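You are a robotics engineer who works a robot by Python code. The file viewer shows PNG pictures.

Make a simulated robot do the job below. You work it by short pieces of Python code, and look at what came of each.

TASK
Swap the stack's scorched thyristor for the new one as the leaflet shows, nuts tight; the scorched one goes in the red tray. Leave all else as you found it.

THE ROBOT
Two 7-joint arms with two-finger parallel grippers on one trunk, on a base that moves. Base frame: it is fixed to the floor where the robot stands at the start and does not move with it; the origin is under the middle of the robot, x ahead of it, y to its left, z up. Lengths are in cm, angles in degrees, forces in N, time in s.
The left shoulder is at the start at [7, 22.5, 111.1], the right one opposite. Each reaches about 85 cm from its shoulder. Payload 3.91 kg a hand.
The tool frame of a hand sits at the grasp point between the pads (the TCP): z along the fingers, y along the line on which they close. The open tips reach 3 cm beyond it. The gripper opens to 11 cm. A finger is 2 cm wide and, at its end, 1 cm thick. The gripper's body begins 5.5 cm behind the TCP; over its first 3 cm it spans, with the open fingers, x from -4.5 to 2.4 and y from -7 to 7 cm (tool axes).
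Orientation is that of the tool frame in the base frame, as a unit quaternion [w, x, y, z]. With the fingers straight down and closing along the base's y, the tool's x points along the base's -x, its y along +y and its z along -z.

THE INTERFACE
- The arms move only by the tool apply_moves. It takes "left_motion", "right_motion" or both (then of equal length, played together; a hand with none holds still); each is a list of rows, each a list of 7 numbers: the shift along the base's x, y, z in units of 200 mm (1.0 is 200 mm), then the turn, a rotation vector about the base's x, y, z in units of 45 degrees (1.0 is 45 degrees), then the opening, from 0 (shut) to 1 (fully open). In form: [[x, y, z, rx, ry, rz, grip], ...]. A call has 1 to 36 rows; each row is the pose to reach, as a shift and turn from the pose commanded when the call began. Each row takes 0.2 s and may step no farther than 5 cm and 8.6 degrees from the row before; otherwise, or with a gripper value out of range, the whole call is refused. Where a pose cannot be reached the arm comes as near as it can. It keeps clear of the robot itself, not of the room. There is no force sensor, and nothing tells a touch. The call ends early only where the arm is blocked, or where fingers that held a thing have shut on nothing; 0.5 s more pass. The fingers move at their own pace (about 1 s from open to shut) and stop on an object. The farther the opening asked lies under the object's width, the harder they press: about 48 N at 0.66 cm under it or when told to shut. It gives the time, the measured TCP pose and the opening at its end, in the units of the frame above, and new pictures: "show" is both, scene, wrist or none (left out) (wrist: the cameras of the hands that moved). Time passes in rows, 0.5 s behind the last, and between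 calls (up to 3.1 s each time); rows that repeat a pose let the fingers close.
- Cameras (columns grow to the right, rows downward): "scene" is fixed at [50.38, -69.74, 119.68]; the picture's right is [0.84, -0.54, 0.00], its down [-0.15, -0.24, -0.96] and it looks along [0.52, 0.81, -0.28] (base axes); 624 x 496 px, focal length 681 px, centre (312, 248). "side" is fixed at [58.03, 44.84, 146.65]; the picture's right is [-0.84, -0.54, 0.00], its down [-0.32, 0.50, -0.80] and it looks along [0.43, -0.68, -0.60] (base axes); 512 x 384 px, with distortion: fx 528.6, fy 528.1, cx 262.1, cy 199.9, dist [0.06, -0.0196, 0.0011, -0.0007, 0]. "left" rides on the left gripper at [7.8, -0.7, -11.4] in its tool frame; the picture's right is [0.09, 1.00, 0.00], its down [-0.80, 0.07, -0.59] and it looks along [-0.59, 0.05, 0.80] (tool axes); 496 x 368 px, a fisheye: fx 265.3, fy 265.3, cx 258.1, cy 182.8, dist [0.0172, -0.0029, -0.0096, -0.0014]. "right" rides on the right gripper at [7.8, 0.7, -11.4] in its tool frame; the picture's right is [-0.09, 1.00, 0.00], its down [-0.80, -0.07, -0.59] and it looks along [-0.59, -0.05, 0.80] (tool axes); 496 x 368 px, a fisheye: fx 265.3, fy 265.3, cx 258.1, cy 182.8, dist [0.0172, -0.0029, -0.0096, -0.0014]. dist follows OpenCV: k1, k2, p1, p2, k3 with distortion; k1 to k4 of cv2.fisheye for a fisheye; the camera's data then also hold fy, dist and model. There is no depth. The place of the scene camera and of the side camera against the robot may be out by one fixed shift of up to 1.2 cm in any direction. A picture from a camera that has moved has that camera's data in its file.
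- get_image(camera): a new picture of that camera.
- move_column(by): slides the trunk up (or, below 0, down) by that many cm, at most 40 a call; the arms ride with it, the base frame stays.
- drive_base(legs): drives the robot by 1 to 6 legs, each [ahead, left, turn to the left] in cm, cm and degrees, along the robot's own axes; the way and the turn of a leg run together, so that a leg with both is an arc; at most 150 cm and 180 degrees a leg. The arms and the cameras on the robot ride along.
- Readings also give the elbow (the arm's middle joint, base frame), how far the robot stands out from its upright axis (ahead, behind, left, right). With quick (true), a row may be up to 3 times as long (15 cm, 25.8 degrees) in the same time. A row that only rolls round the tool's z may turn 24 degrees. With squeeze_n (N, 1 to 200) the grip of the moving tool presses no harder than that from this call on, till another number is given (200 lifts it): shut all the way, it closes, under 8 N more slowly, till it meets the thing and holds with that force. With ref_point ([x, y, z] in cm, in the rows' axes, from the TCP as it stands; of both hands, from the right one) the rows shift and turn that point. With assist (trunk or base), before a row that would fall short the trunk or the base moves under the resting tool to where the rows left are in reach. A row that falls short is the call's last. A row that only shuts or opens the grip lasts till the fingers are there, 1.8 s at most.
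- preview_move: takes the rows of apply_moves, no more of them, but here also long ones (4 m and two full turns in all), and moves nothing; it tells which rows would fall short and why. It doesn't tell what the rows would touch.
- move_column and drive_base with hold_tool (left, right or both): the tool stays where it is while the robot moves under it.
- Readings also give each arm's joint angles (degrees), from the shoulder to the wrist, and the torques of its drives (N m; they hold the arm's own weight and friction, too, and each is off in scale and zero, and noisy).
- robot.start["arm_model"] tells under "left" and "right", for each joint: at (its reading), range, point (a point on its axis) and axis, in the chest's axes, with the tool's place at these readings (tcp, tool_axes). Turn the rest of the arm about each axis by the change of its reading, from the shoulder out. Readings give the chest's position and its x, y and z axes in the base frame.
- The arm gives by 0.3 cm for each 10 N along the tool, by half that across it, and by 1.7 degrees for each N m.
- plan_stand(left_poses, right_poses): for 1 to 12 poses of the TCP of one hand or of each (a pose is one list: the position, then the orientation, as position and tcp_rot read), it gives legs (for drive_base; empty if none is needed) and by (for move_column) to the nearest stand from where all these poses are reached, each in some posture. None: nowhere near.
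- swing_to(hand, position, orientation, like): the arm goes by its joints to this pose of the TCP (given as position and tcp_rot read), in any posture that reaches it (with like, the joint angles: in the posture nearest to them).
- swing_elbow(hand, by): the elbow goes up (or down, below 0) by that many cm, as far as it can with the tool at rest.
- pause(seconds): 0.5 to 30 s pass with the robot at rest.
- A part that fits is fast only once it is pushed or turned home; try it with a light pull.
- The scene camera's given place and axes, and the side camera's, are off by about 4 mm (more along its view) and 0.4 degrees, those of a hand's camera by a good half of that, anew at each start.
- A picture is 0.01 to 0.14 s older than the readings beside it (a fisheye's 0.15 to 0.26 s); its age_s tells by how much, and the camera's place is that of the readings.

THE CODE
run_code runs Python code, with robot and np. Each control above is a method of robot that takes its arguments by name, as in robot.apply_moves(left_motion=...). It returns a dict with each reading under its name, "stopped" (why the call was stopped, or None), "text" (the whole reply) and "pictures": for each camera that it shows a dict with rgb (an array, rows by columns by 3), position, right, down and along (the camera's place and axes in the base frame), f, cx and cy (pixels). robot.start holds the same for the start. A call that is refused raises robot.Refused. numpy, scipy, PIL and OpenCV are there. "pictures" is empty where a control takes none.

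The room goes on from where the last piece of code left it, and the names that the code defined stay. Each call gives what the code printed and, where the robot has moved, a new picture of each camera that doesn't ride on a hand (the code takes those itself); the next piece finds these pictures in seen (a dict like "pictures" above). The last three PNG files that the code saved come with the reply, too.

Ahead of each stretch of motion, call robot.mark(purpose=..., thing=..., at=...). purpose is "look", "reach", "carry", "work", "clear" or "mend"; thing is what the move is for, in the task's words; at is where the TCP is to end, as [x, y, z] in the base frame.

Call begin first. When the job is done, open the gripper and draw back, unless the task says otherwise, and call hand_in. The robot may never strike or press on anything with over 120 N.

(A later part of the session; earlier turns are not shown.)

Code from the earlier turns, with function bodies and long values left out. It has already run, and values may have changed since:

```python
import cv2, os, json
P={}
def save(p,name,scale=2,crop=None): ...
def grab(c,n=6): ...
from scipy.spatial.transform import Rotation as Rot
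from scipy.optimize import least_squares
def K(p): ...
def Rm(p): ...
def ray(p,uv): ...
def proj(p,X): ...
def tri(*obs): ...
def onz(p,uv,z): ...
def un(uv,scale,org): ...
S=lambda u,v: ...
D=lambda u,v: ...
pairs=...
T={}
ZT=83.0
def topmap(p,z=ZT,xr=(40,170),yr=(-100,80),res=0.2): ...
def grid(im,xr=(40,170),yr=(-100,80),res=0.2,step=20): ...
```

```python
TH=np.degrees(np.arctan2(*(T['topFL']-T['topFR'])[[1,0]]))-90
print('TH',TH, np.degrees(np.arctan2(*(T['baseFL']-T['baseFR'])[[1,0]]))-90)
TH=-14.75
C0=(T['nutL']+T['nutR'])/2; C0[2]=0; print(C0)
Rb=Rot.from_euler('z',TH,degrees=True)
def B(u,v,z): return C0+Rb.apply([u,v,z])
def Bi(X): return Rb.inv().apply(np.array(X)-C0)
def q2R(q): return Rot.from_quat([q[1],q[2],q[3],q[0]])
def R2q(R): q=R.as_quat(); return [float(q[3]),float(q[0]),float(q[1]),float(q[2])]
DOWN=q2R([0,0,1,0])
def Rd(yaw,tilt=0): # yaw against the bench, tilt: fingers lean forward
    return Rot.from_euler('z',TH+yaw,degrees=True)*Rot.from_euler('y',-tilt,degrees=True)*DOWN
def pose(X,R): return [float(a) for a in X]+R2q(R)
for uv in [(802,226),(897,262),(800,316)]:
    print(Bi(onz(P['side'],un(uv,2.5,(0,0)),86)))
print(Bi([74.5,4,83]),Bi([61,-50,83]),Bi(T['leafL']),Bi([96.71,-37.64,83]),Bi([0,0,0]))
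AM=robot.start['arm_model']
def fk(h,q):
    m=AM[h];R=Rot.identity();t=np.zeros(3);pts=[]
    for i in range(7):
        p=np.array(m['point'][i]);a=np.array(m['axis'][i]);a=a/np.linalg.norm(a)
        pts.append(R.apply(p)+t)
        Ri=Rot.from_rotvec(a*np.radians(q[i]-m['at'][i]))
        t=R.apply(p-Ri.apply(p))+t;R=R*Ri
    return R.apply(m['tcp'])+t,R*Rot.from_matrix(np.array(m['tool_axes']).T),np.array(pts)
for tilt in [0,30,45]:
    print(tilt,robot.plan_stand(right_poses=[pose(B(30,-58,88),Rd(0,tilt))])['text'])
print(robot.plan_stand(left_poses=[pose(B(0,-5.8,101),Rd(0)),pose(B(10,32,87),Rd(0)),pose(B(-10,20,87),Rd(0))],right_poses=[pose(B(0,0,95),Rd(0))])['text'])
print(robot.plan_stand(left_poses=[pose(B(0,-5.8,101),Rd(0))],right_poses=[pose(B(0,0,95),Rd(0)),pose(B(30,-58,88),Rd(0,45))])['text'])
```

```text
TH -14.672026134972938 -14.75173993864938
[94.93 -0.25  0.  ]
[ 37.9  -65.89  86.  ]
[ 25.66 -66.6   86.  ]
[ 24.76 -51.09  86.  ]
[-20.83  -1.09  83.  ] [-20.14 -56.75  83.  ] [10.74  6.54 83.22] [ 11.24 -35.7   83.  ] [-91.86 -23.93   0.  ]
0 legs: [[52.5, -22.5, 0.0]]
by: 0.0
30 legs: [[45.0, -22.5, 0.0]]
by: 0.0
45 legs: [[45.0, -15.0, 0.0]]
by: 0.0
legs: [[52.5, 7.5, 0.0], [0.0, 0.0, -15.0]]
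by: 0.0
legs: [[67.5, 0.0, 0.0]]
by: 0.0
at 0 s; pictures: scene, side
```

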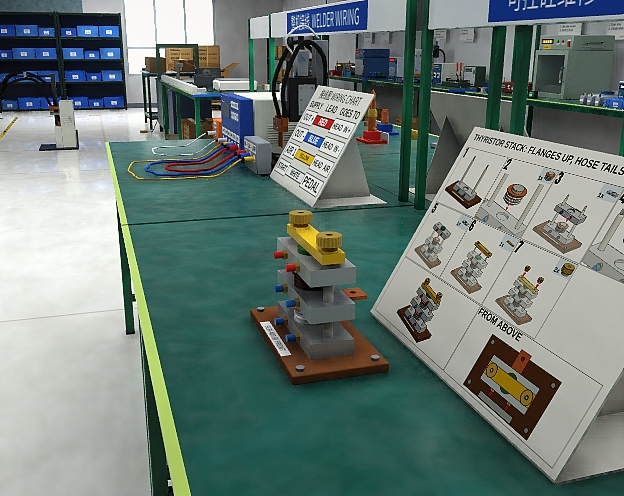

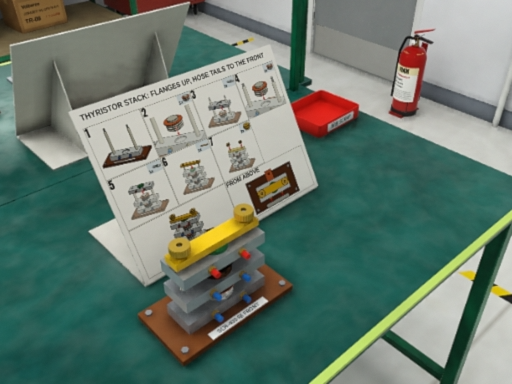

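```python
def _rod(a,t):
    Kx=np.array([[0,-a[2],a[1]],[a[2],0,-a[0]],[-a[1],a[0],0]]);return np.eye(3)+np.sin(t)*Kx+(1-np.cos(t))*Kx@Kx
def fkm(h,q):
    m=AM[h];R=np.eye(3);t=np.zeros(3);pts=[]
    for i in range(7):
        p=np.array(m['point'][i]);a=np.array(m['axis'][i]);a=a/np.linalg.norm(a)
        pts.append(R@p+t);Ri=_rod(a,np.radians(q[i]-m['at'][i]));t=R@(p-Ri@p)+t;R=R@Ri
    return R@np.array(m['tcp'])+t,R@np.array(m['tool_axes']).T,np.array(pts)
def ikfree(h,X,zax=(0,0,-1),q0=None):
    rg=np.array(AM[h]['range']);q0=np.array(AM[h]['at'] if q0 is None else q0)
    mid=rg.mean(1);hw=(rg[:,1]-rg[:,0])/2
    def f(q):
        x,R,_=fkm(h,list(q)+[0]);return np.r_[x-X,30*(R[:,2]-zax),0.3*((q-mid[:6])/hw[:6])**3]
    s=least_squares(f,np.clip(q0[:6],rg[:6,0]+1,rg[:6,1]-1),bounds=(rg[:6,0],rg[:6,1]),max_nfev=80)
    x,R,pts=fkm(h,list(s.x)+[0])
    return s.x,np.linalg.norm(s.fun[:6]),np.degrees(np.arctan2(-R[1,0],-R[0,0])),pts[3]
for H in [111,121,131]:
  st=np.array([-50,-2,H])
  print('H',H)
  for h,t in [('left',(0,5.8,101)),('left',(0,-5.8,101)),('left',(0,-5.8,108)),('left',(10,30,87)),('left',(-8,20,86)),('right',(0,0,95)),('right',(0,-5.8,106))]:
    q,e,y0,el=ikfree(h,np.array(t)-st);print(h,t,q.round(0),round(e,2),'yaw at j7=0',round(y0),el+st)
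```

```text
H 111
left (0, 5.8, 101) [ 137.   13. -127.   90.  -66.   45.] 0.0 yaw at j7=0 -162 [-22.45  25.8  131.89]
left (0, -5.8, 101) [ 134.   -5. -125.   76.  -63.   52.] 0.01 yaw at j7=0 -170 [-21.38  16.27 131.01]
left (0, -5.8, 108) [ 144.   -9. -130.   71.  -62.   65.] 0.01 yaw at j7=0 -167 [-25.03  14.26 133.96]
left (10, 30, 87) [ 111.   31. -131.   63.  -72.   29.] 0.0 yaw at j7=0 -120 [-18.37  34.88 119.34]
left (-8, 20, 86) [ 121.   48. -125.  117.  -71.   13.] 0.0 yaw at j7=0 -154 [-24.73  41.9  120.87]
right (0, 0, 95) [ 126.   -0. -122.   81.  -64.   41.] 0.0 yaw at j7=0 171 [-18.69 -22.75 128.02]
right (0, -5.8, 106) [ 142.    4. -129.   83.  -66.   56.] 0.0 yaw at j7=0 162 [-24.23 -25.25 134.16]
H 121
left (0, 5.8, 101) [ 123.   16. -124.   93.  -65.   30.] 0.0 yaw at j7=0 -164 [-18.28  27.38 135.99]
left (0, -5.8, 101) [ 120.   -3. -121.   79.  -64.   36.] 0.0 yaw at j7=0 -171 [-17.11  17.44 135.2 ]
left (0, -5.8, 108) [ 130.   -4. -123.   78.  -63.   47.] 0.0 yaw at j7=0 -171 [-19.98  16.79 139.46]
left (10, 30, 87) [  95.   32. -120.   56.  -69.   18.] 0.0 yaw at j7=0 -116 [-17.16  35.06 122.28]
left (-8, 20, 86) [  99.   49. -118.  110.  -68.   -2.] 0.0 yaw at j7=0 -150 [-22.59  42.06 123.29]
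right (0, 0, 95) [ 111.    1. -120.   80.  -64.   26.] 0.0 yaw at j7=0 169 [-15.15 -23.2  131.14]
right (0, -5.8, 106) [ 129.    9. -124.   89.  -64.   39.] 0.0 yaw at j7=0 167 [-19.6  -27.59 139.1 ]
H 131
left (0, 5.8, 101) [ 107.   17. -121.   90.  -64.   16.] 0.0 yaw at j7=0 -162 [-15.25  27.77 138.55]
left (0, -5.8, 101) [ 104.   -2. -119.   75.  -65.   22.] 0.0 yaw at j7=0 -168 [-14.26  17.52 137.59]
left (0, -5.8, 108) [ 116.   -2. -121.   78.  -64.   31.] 0.0 yaw at j7=0 -171 [-16.07  17.54 143.1 ]
left (10, 30, 87) [  78.   26. -110.   39.  -65.   12.] 0.0 yaw at j7=0 -107 [-16.49  32.16 124.59]
left (-8, 20, 86) [  75.   47. -107.   98.  -64.  -14.] 0.0 yaw at j7=0 -139 [-22.5   41.24 125.02]
right (0, 0, 95) [  95.    0. -117.   72.  -65.   13.] 0.0 yaw at j7=0 163 [-13.46 -22.93 132.61]
right (0, -5.8, 106) [ 114.   11. -122.   88.  -64.   25.] 0.0 yaw at j7=0 167 [-15.88 -28.3  142.42]
at 0 s; pictures: none, as the robot has not moved
```

```python
def leg_to(cur,xy,hd):
    d=np.array(xy[:2])-np.array(cur[:2]);th=hd-cur[2]
    a=np.radians(cur[2]+th/2);s=np.sinc(np.radians(th/2)/np.pi)
    return [float((np.cos(a)*d[0]+np.sin(a)*d[1])/s),float((-np.sin(a)*d[0]+np.cos(a)*d[1])/s),float(th)]
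robot.mark(purpose='reach',thing='nuts of the thyristor stack',at=[float(a) for a in B(-4,12,116)])
r=robot.move_column(by=10)
leg=leg_to(r['robot x, y, heading'],B(-50,-2,0),TH);print(leg)
r=robot.drive_base(legs=[leg]);print(r['text']);last=r
L0=grab('left');R0=grab('right')
save(L0,'l.png');save(R0,'r.png')
```

```text
[44.80328128493743, 16.129918314748267, -14.75]
time: 5.1
left_position: [94.1, 12.76, 115.56]
left_tcp_rot: [-0.002, 0.128, 0.992, 0.001]
left_grip_width: 11.01
left_joint angles: [140.8, 29.8, -117.2, 101.2, -83.8, 41.9, 153.1]
left_joint torques: [12.81, -1.07, 5.81, -4.73, 0.02, 0.0, 0.07]
left_elbow: [78.89, 38.89, 141.59]
right_position: [87.73, -23.65, 113.91]
right_tcp_rot: [-0.001, 0.128, 0.992, -0.001]
right_grip_width: 11.0
right_joint angles: [141.4, 36.0, -126.5, 97.1, -84.0, 38.7, 139.8]
right_joint torques: [13.95, -2.61, 5.83, -4.49, -0.16, 0.12, 0.02]
right_elbow: [58.92, -33.02, 139.96]
trunk travel left (down, up): [-70.6, 23.4]
robot x, y, heading: [46.33, 10.39, -14.8]
stands out: [54.2, 26.5, 43.4, 46.8]
chest position: [46.64, 10.42, 121.15]
chest axes: [[0.9673, -0.2536, -0.0059], [0.2536, 0.9673, -0.0001], [0.0057, -0.0014, 1.0]]
at 5 s; pictures: scene, side, l.png, r.png
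```

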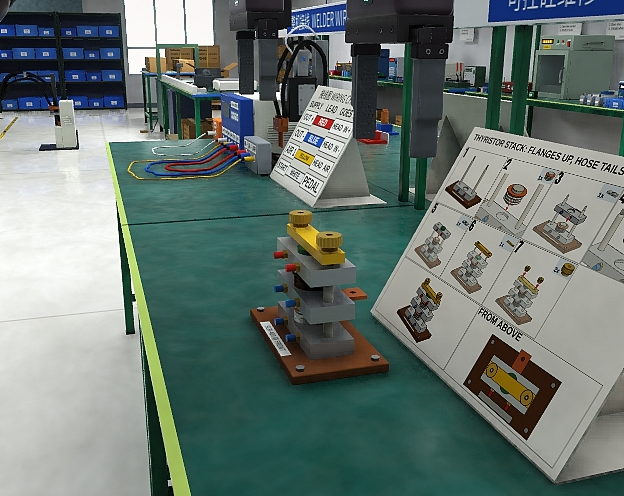

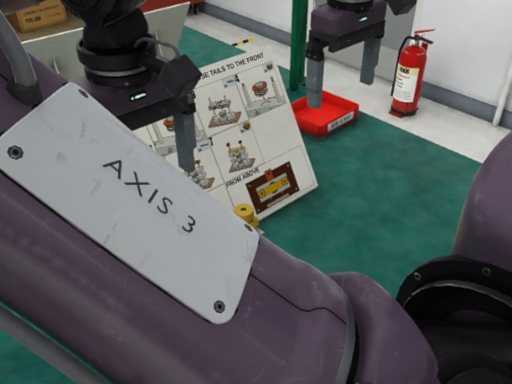

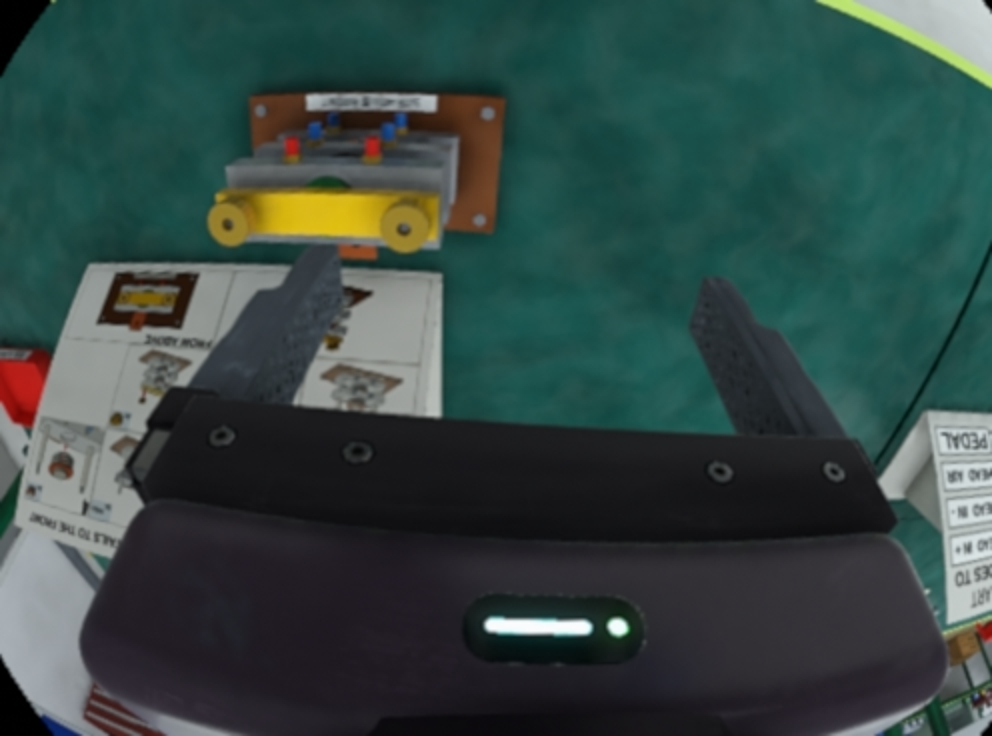

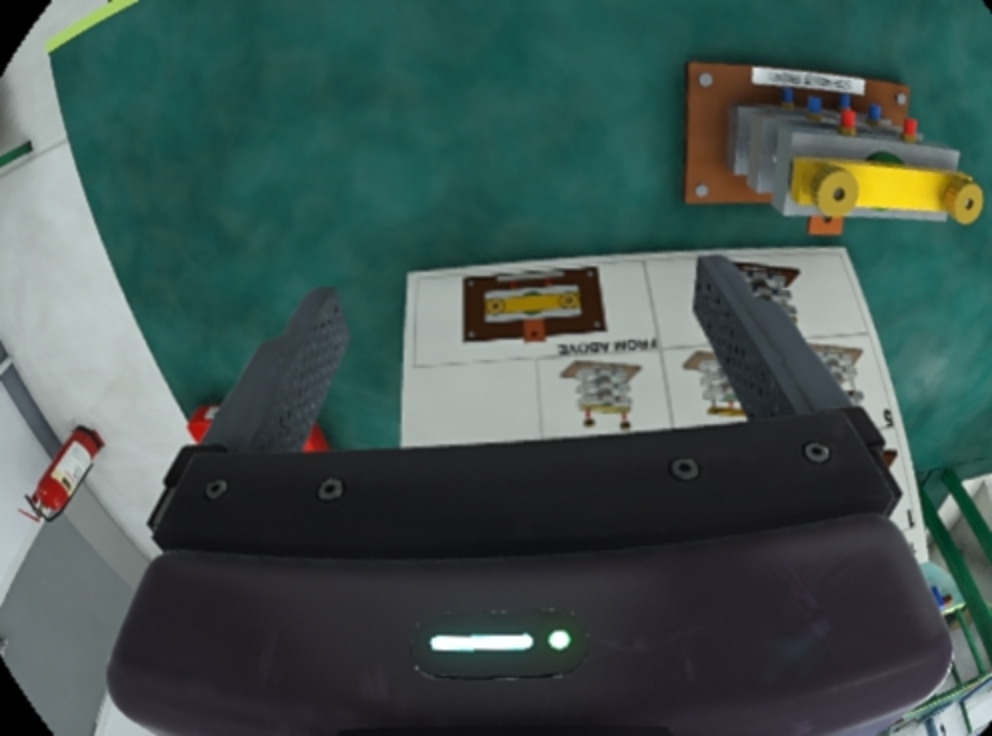

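```python
def bmap(p,z=ZT,ur=(-25,60),vr=(-80,80),res=0.16,step=10,g=True):
    us=np.arange(ur[1],ur[0],-res);vs=np.arange(vr[1],vr[0],-res)
    X,Y=np.meshgrid(us,vs,indexing='ij');pts=Rb.apply(np.c_[X.ravel(),Y.ravel(),np.full(X.size,z)])+C0
    uv=proj(p,pts);c=(pts-p['position'])@Rm(p)
    uv[(c[:,2]/np.linalg.norm(c,axis=1))<(0.3 if p.get('model')=='fisheye' else 0.7)]=-10
    im=cv2.remap(p['rgb'],uv[:,0].reshape(X.shape).astype(np.float32),uv[:,1].reshape(X.shape).astype(np.float32),cv2.INTER_CUBIC)
    return cv2.addWeighted(im,0.7,grid(im,ur,vr,res,step),0.3,0) if g else im
save(np.vstack([bmap(L0),bmap(R0)]),'a.png',1)
save(np.vstack([bmap(P['scene']),bmap(P['side'])]),'b.png',1)
save(bmap(P['left']),'c.png',1)
```

```text
at 5 s; pictures: a.png, b.png, c.png
```

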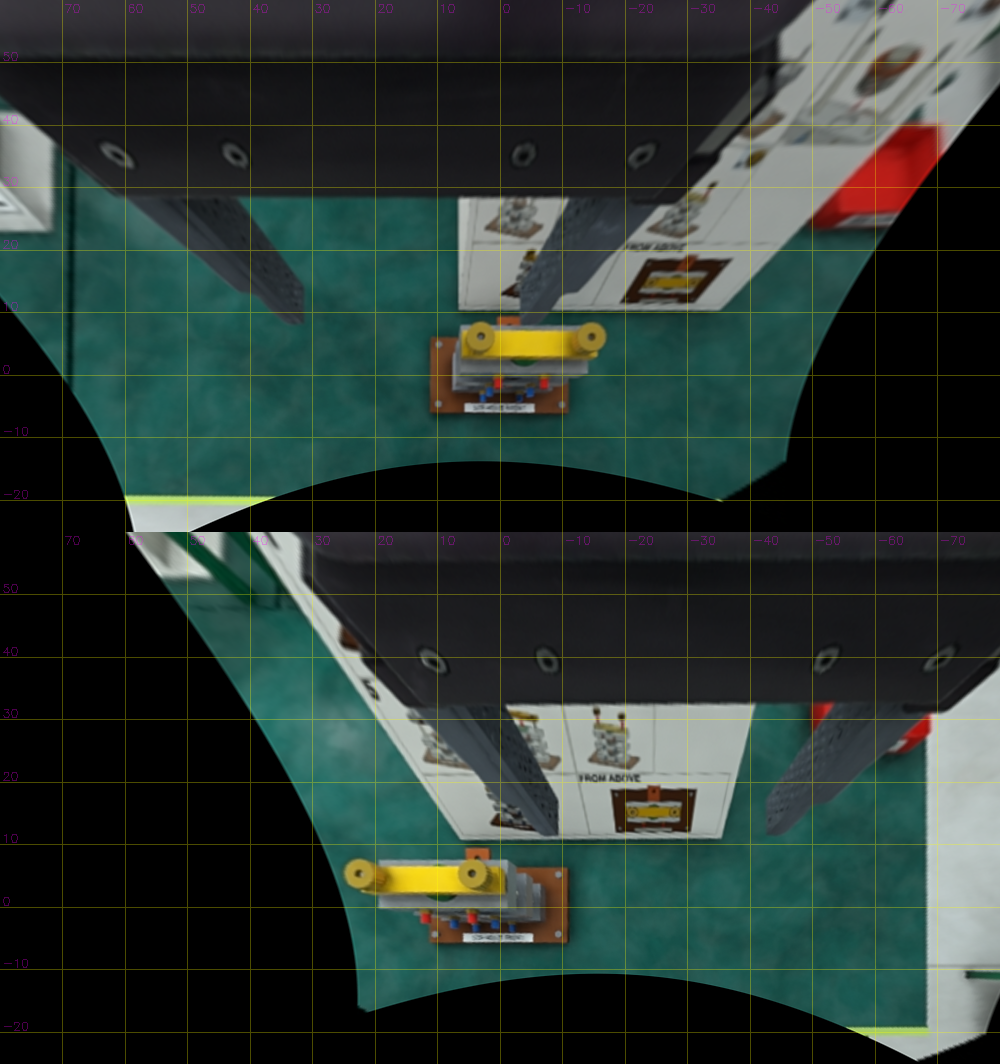

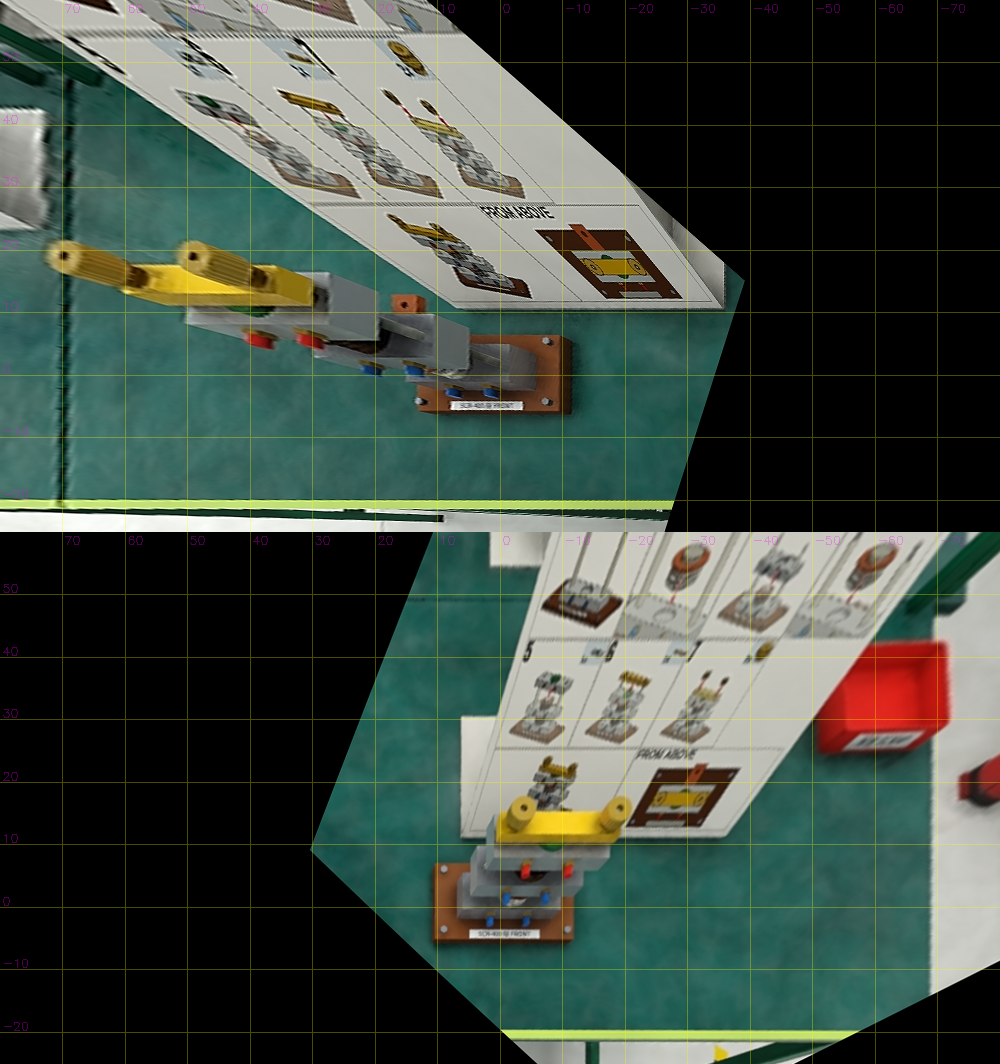

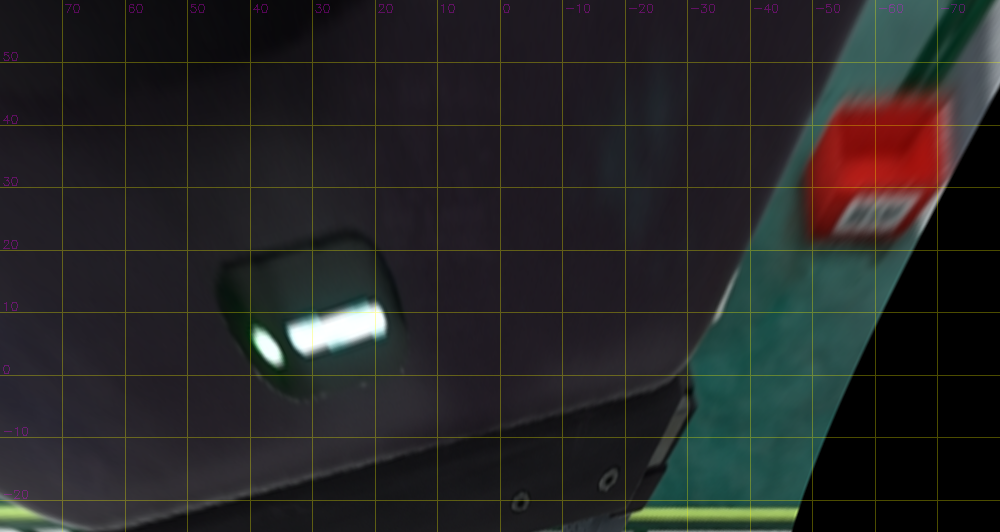

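```python
from scipy.ndimage import map_coordinates
from scipy.optimize import minimize
def samp(p,uv):
    im=p['rgb'].astype(float)
    return np.stack([map_coordinates(im[...,c],[uv[:,1],uv[:,0]],order=1,mode='nearest') for c in range(3)],1)
def Bs(pts): return Rb.apply(pts)+C0
def circfit(p,c,z,r,d=0.08,rng=0.5,freer=True,arc=(0,360)):
    a=np.radians(np.linspace(arc[0],arc[1],72,endpoint=False));e=np.c_[np.cos(a),np.sin(a),0*a]
    def sc(x):
        rr=x[2] if freer else r
        cc=np.array([x[0],x[1],z]);uv=proj(p,Bs(np.vstack([cc+e*(rr-d),cc+e*(rr+d)])));s=samp(p,uv)
        return -np.mean(np.linalg.norm(s[:72]-s[72:],axis=1)**0.6)
    g=np.linspace(-rng,rng,9)
    x0=min(([c[0]+i,c[1]+j,r] for i in g for j in g),key=sc)
    s=minimize(sc,x0,method='Nelder-Mead',options=dict(initial_simplex=np.vstack([x0,x0+0.06*np.eye(3)]),xatol=0.003,fatol=0.003))
    return np.r_[s.x,-s.fun]
for nm,p,h in [('L0',L0,'left'),('R0',R0,'right')]:
    Rt=q2R(last[h+'_tcp_rot']);print(nm,Rt.inv().apply(p['position']-last[h+'_position']),Bi(last[h+'_position']))
    for c in [(0,5.8),(0,-5.8)]: print(nm,c,circfit(p,c,98.9,1.45,rng=0.8))
    for c in [(-4.7,9.7),(4.7,9.7),(-4.7,-9.7),(4.7,-9.7)]: print(nm,c,circfit(p,c,84.4,0.55,rng=0.8))
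save(np.vstack([bmap(p,98.9,(-6,6),(-11,11),0.02,2) for p in (L0,R0)]),'a.png',1)
```

```text
L0 [  7.72  -0.68 -11.56] [ -4.11  12.37 115.56]
L0 (0, 5.8) [-0.21  6.21  1.45  8.68]
L0 (0, -5.8) [-0.25 -5.16  1.45  9.41]
L0 (-4.7, 9.7) [-4.76 10.01  0.51  9.55]
L0 (4.7, 9.7) [4.46 9.95 0.52 8.29]
L0 (-4.7, -9.7) [-4.9  -9.13  0.49  8.01]
L0 (4.7, -9.7) [  4.19 -10.43   0.48   3.08]
R0 [  7.69   0.68 -11.44] [ -1.   -24.46 113.91]
R0 (0, 5.8) [ 0.14  5.22  1.45 10.87]
R0 (0, -5.8) [ 0.18 -6.1   1.44  9.92]
R0 (-4.7, 9.7) [-4.46  9.35  0.49 10.24]
R0 (4.7, 9.7) [ 6.06  8.93  0.   11.39]
R0 (-4.7, -9.7) [-4.4  -9.73  0.5  11.55]
R0 (4.7, -9.7) [ 4.82 -9.79  0.48  9.92]
at 5 s; pictures: a.png
```

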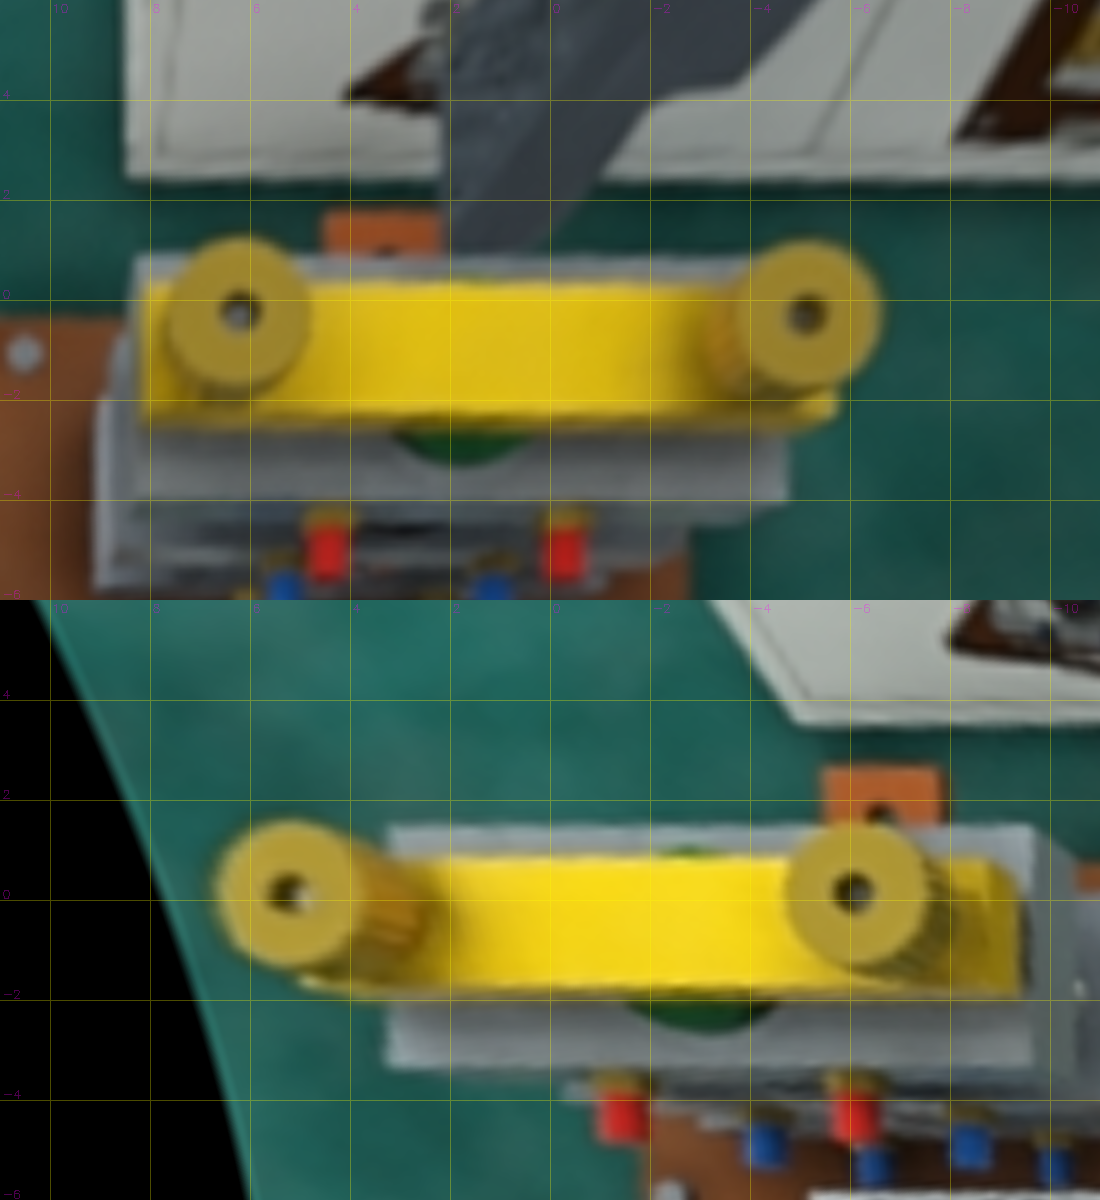

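```python
# commanded state in the bench frame: u,v,z,yaw,tilt,opening(cm)
cmd={h:np.r_[Bi(last[h+'_position']),0,0,11.0] for h in ['left','right']}
LOG=[];VIEWS=[]
def path(h,wps,vs=3.0,va=8.3,ease=True):
    cur=cmd[h].copy();pts=[cur.copy()];cost=[0]
    for w in wps:
        n=cur.copy()
        for i,k in enumerate(['u','v','z','yaw','tilt','g']):
            if k in w: n[i]=w[k]
        c=max(np.linalg.norm(n[:3]-cur[:3])/w.get('vs',vs),np.hypot(*(n-cur)[3:5])/w.get('va',va),w.get('n',0),1e-3)
        pts.append(n.copy());cost.append(int(np.ceil(c-1e-6)));cur=n
    out=[]
    for a,b,n in zip(pts[:-1],pts[1:],cost[1:]):
        out+= [a+(b-a)*(i+1)/n for i in range(n)]
    return out
def rows_of(h,st):
    c=cmd[h];X0=B(*c[:3]);R0_=Rd(c[3],c[4]);rows=[]
    for s in st:
        if abs(s[4]-c[4])<1e-9: rv=np.array([0,0,s[3]-c[3]])
        else: rv=(Rd(s[3],s[4])*R0_.inv()).as_rotvec(degrees=True)
        rows.append([float(a) for a in np.r_[(B(*s[:3])-X0)/20,rv/45,np.clip(s[5]/11,0,1)]])
    return rows
def state(r,h):
    R=q2R(r[h+'_tcp_rot']);e=Rb.inv().apply((R*Rd(cmd[h][3],cmd[h][4]).inv()).as_rotvec(degrees=True))
    return Bi(r[h+'_position']),e
def report(r,hs):
    for h in hs:
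        x,e=state(r,h)
        print(h,'t',r['time'],'cmd',cmd[h],'dX',x-cmd[h][:3],'dR',e,'w',r[h+'_grip_width'],'\n   q',r[h+'_joint angles'],'tq',r[h+'_joint torques'])
def go(left=None,right=None,**kw):
    global last
    st={h:path(h,w) for h,w in (('left',left),('right',right)) if w}
    n=max(len(s) for s in st.values())
    for h in st: st[h]+= [st[h][-1]]*(n-len(st[h]))
    for i in range(0,n,36):
        r=robot.apply_moves(**{h+'_motion':rows_of(h,s[i:i+36]) for h,s in st.items()},**kw)
        for h,s in st.items(): cmd[h]=s[i:i+36][-1].copy()
        last=r;LOG.append(({h:cmd[h].copy() for h in cmd},{k:v for k,v in r.items() if k!='pictures'}))
        extra=[l for l in r['text'].split('\n') if l.split(':')[0] not in robot.start]
        if extra: print(extra)
        if r['stopped']:
            report(r,st);raise RuntimeError('stopped: '+str(r['stopped']))
    report(r,st);return r
def view(h,n=4):
    p=grab(h,n);p['h']=h;p['cmd']=cmd[h].copy();p['tcp']=np.array(last[h+'_position']);p['q']=last[h+'_tcp_rot'];VIEWS.append(p)
    R=Rd(cmd[h][3],cmd[h][4]);print('view',len(VIEWS)-1,'cam in cmd tool',R.inv().apply(p['position']-B(*cmd[h][:3])),'in read tool',q2R(p['q']).inv().apply(p['position']-p['tcp']))
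    return p
view('left');view('right')
robot.mark(purpose='reach',thing='left nut',at=[float(a) for a in B(0,5.9,100)])
go(left=[dict(u=-2,v=9,z=111,yaw=-110,g=9)]);a=view('left')
go(left=[dict(u=-0.5,v=6.5,z=107,yaw=-215,g=7)]);b=view('left')
go(left=[dict(u=0,v=5.9,z=104,yaw=-315,g=5)]);c=view('left')
save(a,'a.png');save(b,'b.png');save(c,'c.png')
```

```text
view 0 cam in cmd tool [  7.67  -0.71 -11.59] in read tool [  7.72  -0.68 -11.56]
view 1 cam in cmd tool [  7.67   0.7  -11.45] in read tool [  7.69   0.68 -11.44]
["left joints allow a turn about the tool's z of: [230.0, -120.0]"]
left t 8.9 cmd [  -2.    9.  111. -110.    0.    9.] dX [-0.18 -0.03  0.06] dR [0.01 0.16 0.29] w 8.97 
   q [141.7, 20.8, -128.3, 100.7, -65.5, 43.6, 53.1] tq [13.46, 1.19, 5.21, -5.01, -0.08, -0.03, 0.08]
view 2 cam in cmd tool [  7.67  -0.71 -11.57] in read tool [  7.75  -0.54 -11.52]
["left joints allow a turn about the tool's z of: [130.0, -230.0]"]
left t 12.5 cmd [  -0.5    6.5  107.  -215.     0.     7. ] dX [-0.19 -0.05  0.14] dR [ 0.13  0.09 -0.05] w 6.88 
   q [137.0, 15.4, -130.2, 97.8, -59.4, 41.1, -47.8] tq [13.99, 1.17, 4.91, -5.28, -0.05, 0.04, 0.07]
view 3 cam in cmd tool [  7.67  -0.52 -11.49] in read tool [  7.77  -0.69 -11.37]
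["left joints allow a turn about the tool's z of: [30.0, -330.0]"]
left t 15.5 cmd [   0.     5.9  104.  -315.     0.     5. ] dX [-0.23 -0.01  0.12] dR [0.04 0.16 0.02] w 4.97 
   q [134.4, 13.3, -132.8, 97.6, -54.5, 38.7, -145.1] tq [14.19, 1.83, 5.08, -5.11, 0.1, 0.03, 0.07]
view 4 cam in cmd tool [  7.84  -0.69 -11.53] in read tool [  7.68  -0.82 -11.4 ]
at 15 s; pictures: scene, side, a.png, b.png, c.png
```

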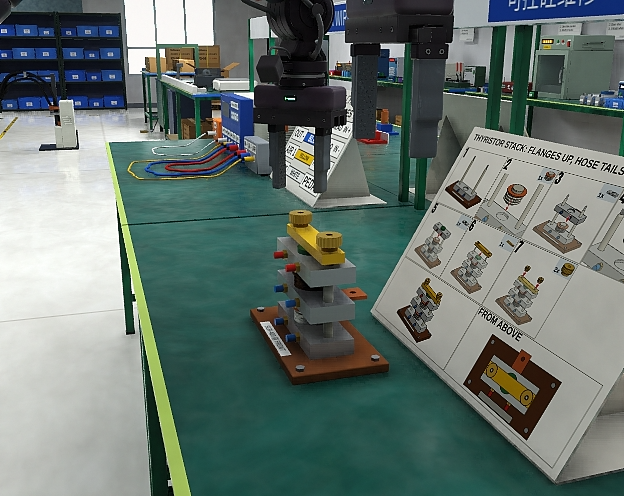

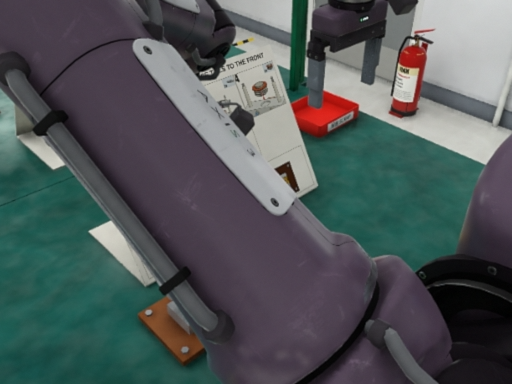

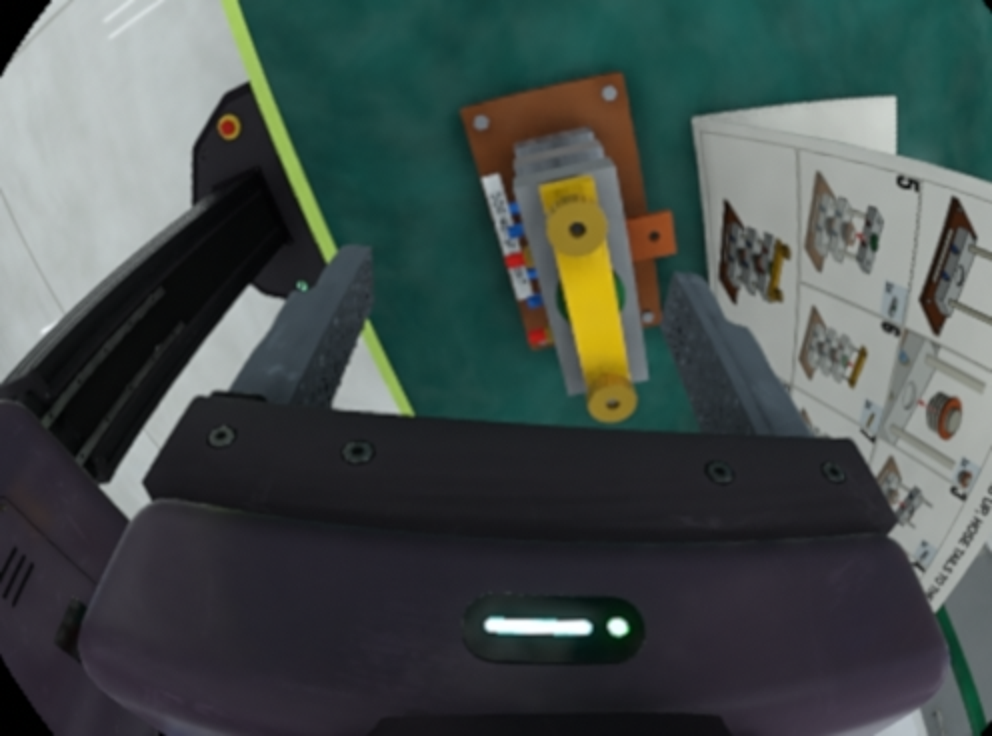

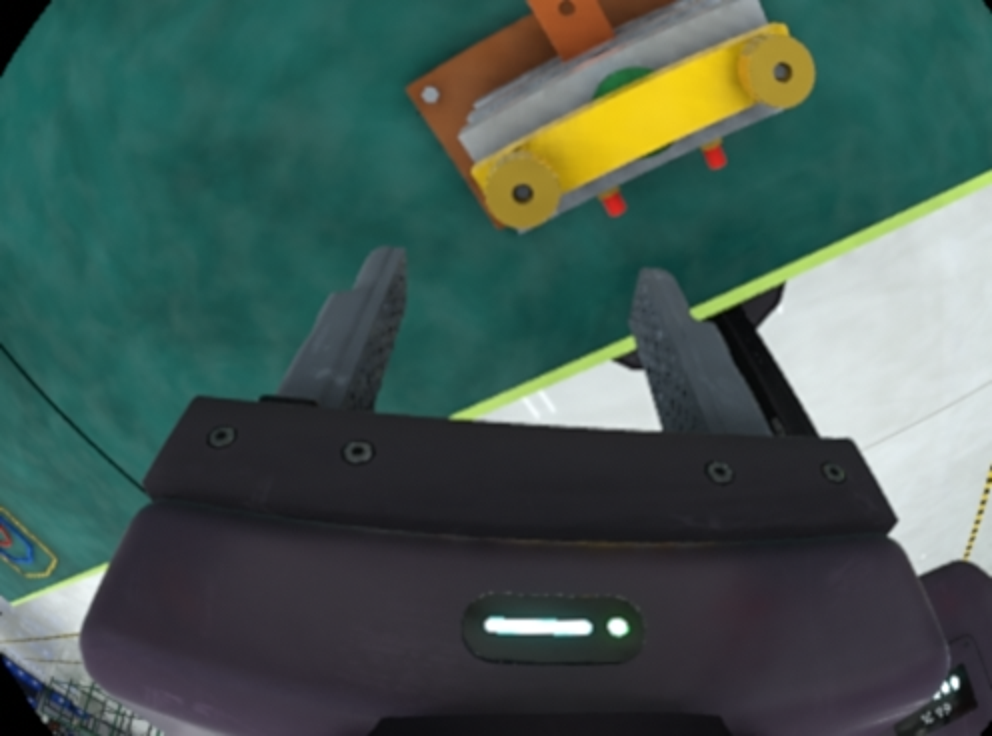

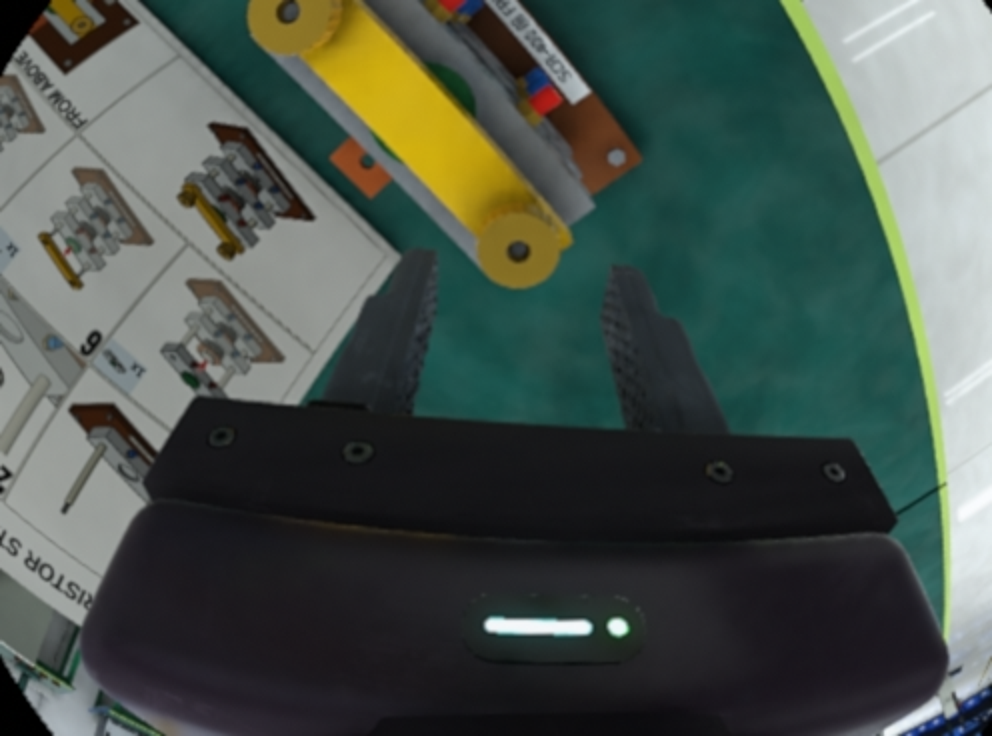

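```python
def ortho(M):
    U,_,Vt=np.linalg.svd(M);return U@Vt
MOUNT={}
for h,y in (('left',-0.68),('right',0.68)):
    Ms=[q2R(p['q']).as_matrix().T@Rm(p) for p in VIEWS if p['h']==h]+[q2R(robot.start[h+'_tcp_rot']).as_matrix().T@Rm(P[h])]
    MOUNT[h]=(np.array([7.77,y,-11.42]),ortho(np.mean(Ms,0)));print(MOUNT[h][1].T.round(4).tolist())
CAL={'left':np.zeros(6),'right':np.zeros(6)}
def cam(p,cal=None,dv=np.zeros(6)):
    h=p['h'];cal=CAL[h] if cal is None else cal;c=p['cmd']
    R=(Rot.from_rotvec(Rb.apply(dv[3:]),degrees=True)*Rd(c[3],c[4])).as_matrix()
    q=dict(p);q['position']=B(*(c[:3]+dv[:3]))+R@(MOUNT[h][0]+cal[:3])
    M=R@Rot.from_rotvec(cal[3:],degrees=True).as_matrix()@MOUNT[h][1]
    q['right'],q['down'],q['along']=M.T;return q
F={'nL':([0,5.8,98.6],1.48),'nR':([0,-5.8,98.6],1.48),'b1':([-4.6,9.7,84.3],.5),'b2':([4.6,9.7,84.3],.5),'b3':([-4.6,-9.6,84.3],.5),'b4':([4.6,-9.6,84.3],.5)}
approx={0:dict(nL=(403,229),nR=(228,225),b1=(487,113),b2=(479,220),b3=(260,110)),
1:dict(nL=(968,204),nR=(838,194),b1=(901,98),b3=(705,79),b4=(701,190)),
2:dict(nL=(577,229),nR=(612,404),b1=(481,122),b2=(609,93),b4=(648,317)),
3:dict(nL=(522,193),nR=(782,72),b2=(430,94)),
4:dict(nL=(518,250),nR=(289,10),b1=(616,157))}
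OBS=[]
for i,d in approx.items():
    p=cam(VIEWS[i])
    for k,uv in d.items():
        z=F[k][0][2];c=Bi(onz(p,un(uv,2,(0,0)),z));f=circfit(p,c,z,F[k][1],rng=0.12)
        print(i,k,c[:2],f);OBS.append((i,k,proj(p,B(f[0],f[1],z))[0]))
def bundle(h,OBS,fixed=None):
    ob=[o for o in OBS if VIEWS[o[0]]['h']==h];ks=sorted({o[1] for o in ob});vs=sorted({o[0] for o in ob})
    def unp(x): return x[:6],dict(zip(ks,x[6:6+3*len(ks)].reshape(-1,3))),dict(zip(vs,x[6+3*len(ks):].reshape(-1,6)))
    def f(x):
        cal,pt,dv=unp(x);cs={i:cam(VIEWS[i],cal,dv[i]) for i in vs}
        r=[(proj(cs[i],B(*pt[k]))[0]-uv)/0.3 for i,k,uv in ob]
        r+=[cal/np.r_[[.23]*3,[.23]*3]]+[d/np.r_[[.04]*3,[.12]*3] for d in dv.values()]
        r+=[[(pt['nL'][2]-pt['nR'][2])/0.05]]+[(pt[k]-F[k][0])/3 for k in ks]
        return np.concatenate(r)
    s=least_squares(f,np.r_[np.zeros(6),np.ravel([F[k][0] for k in ks]),np.zeros(6*len(vs))])
    sd=np.sqrt(np.diag(np.linalg.inv(s.jac.T@s.jac)));print('cost',s.cost,'sd',sd[:6],unp(sd)[1]['nL'])
    return unp(s.x)
cal,pt,dv=bundle('left',OBS);print(cal,pt,dv,sep='\n')
sc=grab('scene');save(sc,'s.png',8,(255,150,365,270))
```

```text
[[0.087, 0.9962, -0.0002], [-0.8008, 0.0698, -0.5948], [-0.5925, 0.0519, 0.8039]]
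[[-0.0899, 0.9959, -0.0023], [-0.8013, -0.0737, -0.5937], [-0.5915, -0.0515, 0.8047]]
0 nL [-0.18  6.14] [-0.16  6.19  1.46  8.86]
0 nR [-0.21 -5.18] [-0.22 -5.25  1.46  9.57]
0 b1 [-4.76  9.99] [-4.74 10.02  0.5   9.72]
0 b2 [4.48 9.91] [4.47 9.95 0.52 8.47]
0 b3 [-4.95 -9.11] [-4.9  -9.1   0.49  8.22]
1 nL [0.3  5.54] [ 0.28  5.61  1.47 10.74]
1 nR [ 0.26 -5.88] [ 0.3  -5.86  1.46  9.78]
1 b1 [-4.41  9.48] [-4.37  9.52  0.49 10.12]
1 b3 [-4.37 -9.68] [-4.34 -9.64  0.5  11.49]
1 b4 [ 4.87 -9.72] [ 4.91 -9.71  0.48  9.86]
2 nL [0.36 6.65] [0.35 6.63 1.45 7.51]
2 nR [ 0.23 -4.68] [ 0.25 -4.68  1.48  8.69]
2 b1 [-4.17 10.56] [-4.2  10.55  0.51 10.08]
2 b2 [ 5.04 10.44] [ 5.03 10.46  0.51 11.21]
2 b4 [ 4.91 -8.58] [ 4.92 -8.6   0.45  7.88]
3 nL [0.63 5.61] [0.57 5.64 1.45 8.84]
3 nR [ 0.53 -5.72] [ 0.55 -5.72  1.48 10.3 ]
3 b2 [5.32 9.36] [ 5.31  9.39  0.5  12.87]
4 nL [-0.24  5.68] [-0.18  5.73  1.44  9.65]
4 nR [-0.4  -5.45] [-0.32 -5.47  1.44  7.46]
4 b1 [-4.64  9.54] [-4.64  9.56  0.5  11.25]
cost 11.517366752800553 sd [0.11 0.06 0.23 0.1  0.15 0.21] [0.03 0.03 0.29]
[-0.2  -0.15 -0.01 -0.15 -0.06  0.08]
{'b1': array([-4.4 , 10.02, 83.01]), 'b2': array([ 5.13,  9.92, 82.95]), 'b3': array([-4.78, -9.14, 84.05]), 'b4': array([ 4.89, -9.17, 84.05]), 'nL': array([ 0.26,  6.03, 97.87]), 'nR': array([ 0.16, -5.72, 97.84])}
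{0: array([-0.04,  0.02, -0.01,  0.1 ,  0.1 , -0.06]), 2: array([ 0.04, -0.05,  0.02, -0.14, -0.06,  0.05]), 3: array([-0.  ,  0.06, -0.03,  0.11, -0.01, -0.09]), 4: array([ 0.  , -0.04,  0.03, -0.09, -0.01,  0.09])}
at 15 s; pictures: s.png
```

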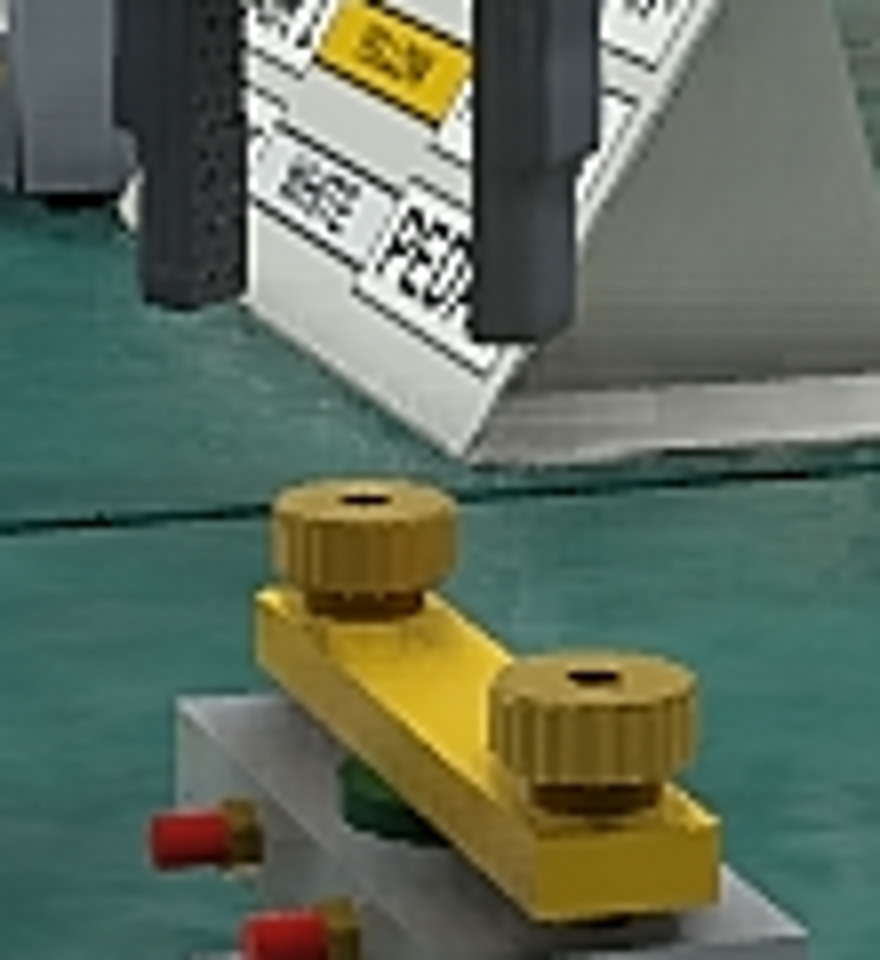

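```python
CAL['left']=cal
NL=np.array([0.25,6.0])
go(left=[dict(u=NL[0],v=NL[1],z=99.5,yaw=-332,g=4.6,n=3)])
a=view('left');sc0=grab('scene')
r=go(left=[dict(g=0)])
b=view('left');sc1=grab('scene')
def two(ps,name,crop,scale):
    save(np.hstack([p['rgb'][crop[1]:crop[3],crop[0]:crop[2]] for p in ps]),name,scale)
two([a,b],'a.png',(190,90,330,210),4);two([sc0,sc1],'s.png',(270,190,345,260),8)
```

```text
["left joints allow a turn about the tool's z of: [20.0, -340.0]"]
left t 16.5 cmd [   0.25    6.     99.5  -332.      0.      4.6 ] dX [-0.1  -0.13  0.08] dR [-0.17  0.43  0.19] w 4.68 
   q [130.7, 11.5, -136.8, 97.9, -48.1, 34.8, -159.1] tq [15.68, 2.71, 4.99, -4.34, 0.01, -0.13, 0.12]
view 5 cam in cmd tool [  7.82  -0.69 -11.58] in read tool [  7.77  -0.58 -11.44]
["left joints allow a turn about the tool's z of: [20.0, -340.0]"]
left t 17.4 cmd [   0.25    6.     99.5  -332.      0.      0.  ] dX [-0.15  0.15  0.22] dR [0.06 0.15 0.19] w 2.79 
   q [130.9, 11.6, -136.8, 98.1, -48.2, 34.7, -159.0] tq [15.2, 1.5, 5.1, -5.38, 0.29, -0.03, 0.13]
view 6 cam in cmd tool [  7.96  -0.61 -11.49] in read tool [  7.92  -0.76 -11.26]
at 17 s; pictures: scene, side, a.png, s.png
```

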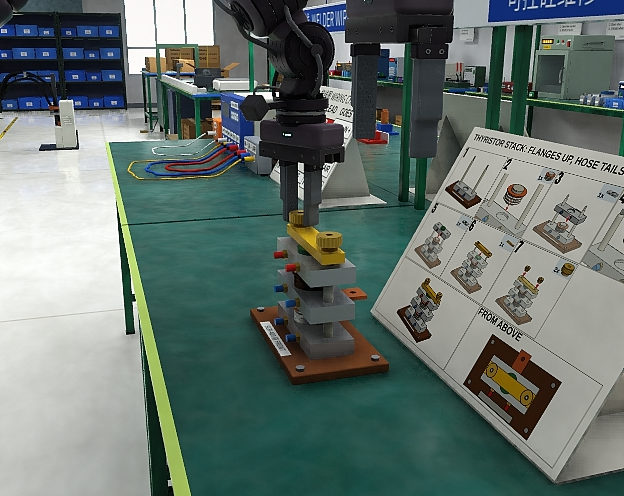

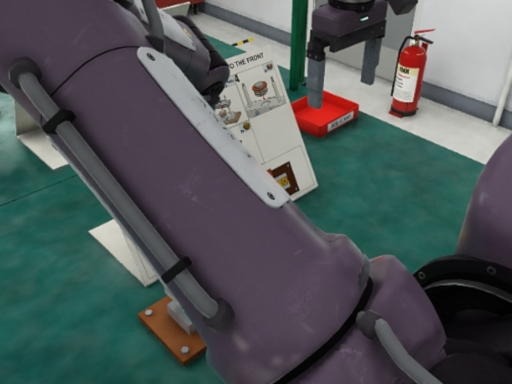

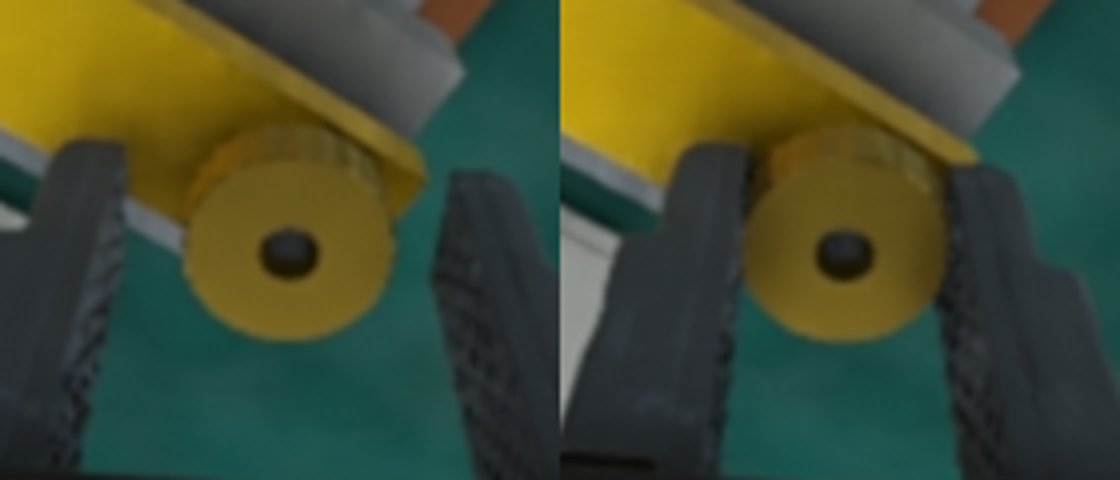

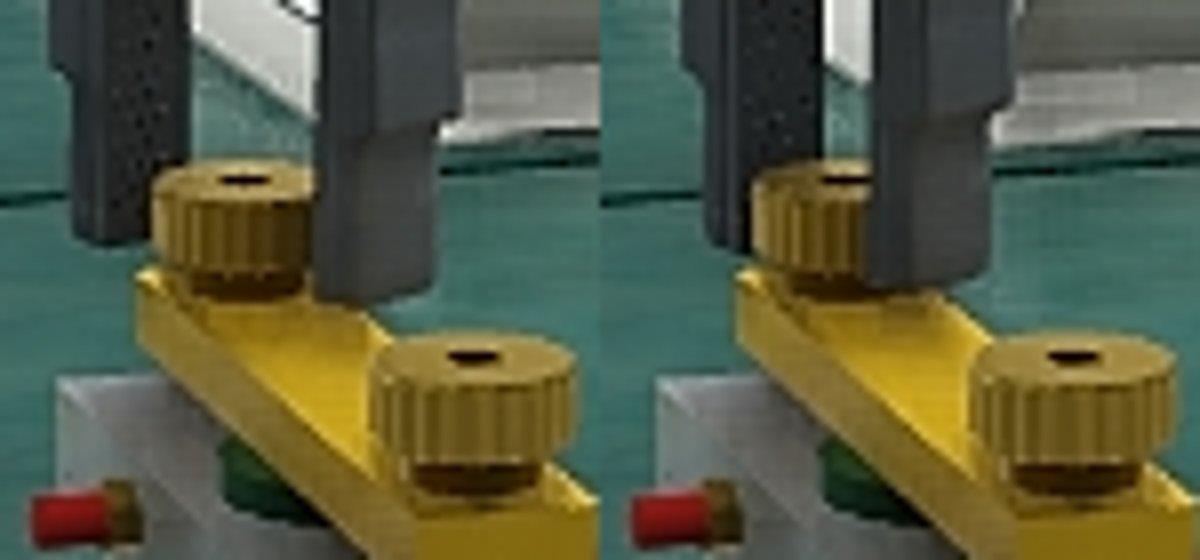

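```python
robot.mark(purpose='work',thing='left nut',at=[float(a) for a in B(*NL,99.8)])
try:
    r=go(left=[dict(yaw=-316),dict(yaw=-4,z=99.8,va=20)])
except robot.Refused as e:
    print('refused',e)
c=view('left');sc2=grab('scene')
two([b,c],'a.png',(190,90,330,210),4);two([sc1,sc2],'s.png',(270,190,345,260),8)
```

```text
["left joints allow a turn about the tool's z of: [340.0, -20.0]"]
left t 21.5 cmd [ 0.25  6.   99.8  -4.    0.    0.  ] dX [-0.27  0.04 -0.  ] dR [ 0.12 -0.1   0.11] w 2.79 
   q [115.1, 20.8, -114.2, 93.5, -74.0, 22.2, 156.9] tq [18.3, 1.06, 8.38, -3.76, 0.47, -0.09, 0.07]
view 7 cam in cmd tool [  7.98  -0.81 -11.46] in read tool [  7.69  -0.79 -11.47]
at 21 s; pictures: scene, side, a.png, s.png
```

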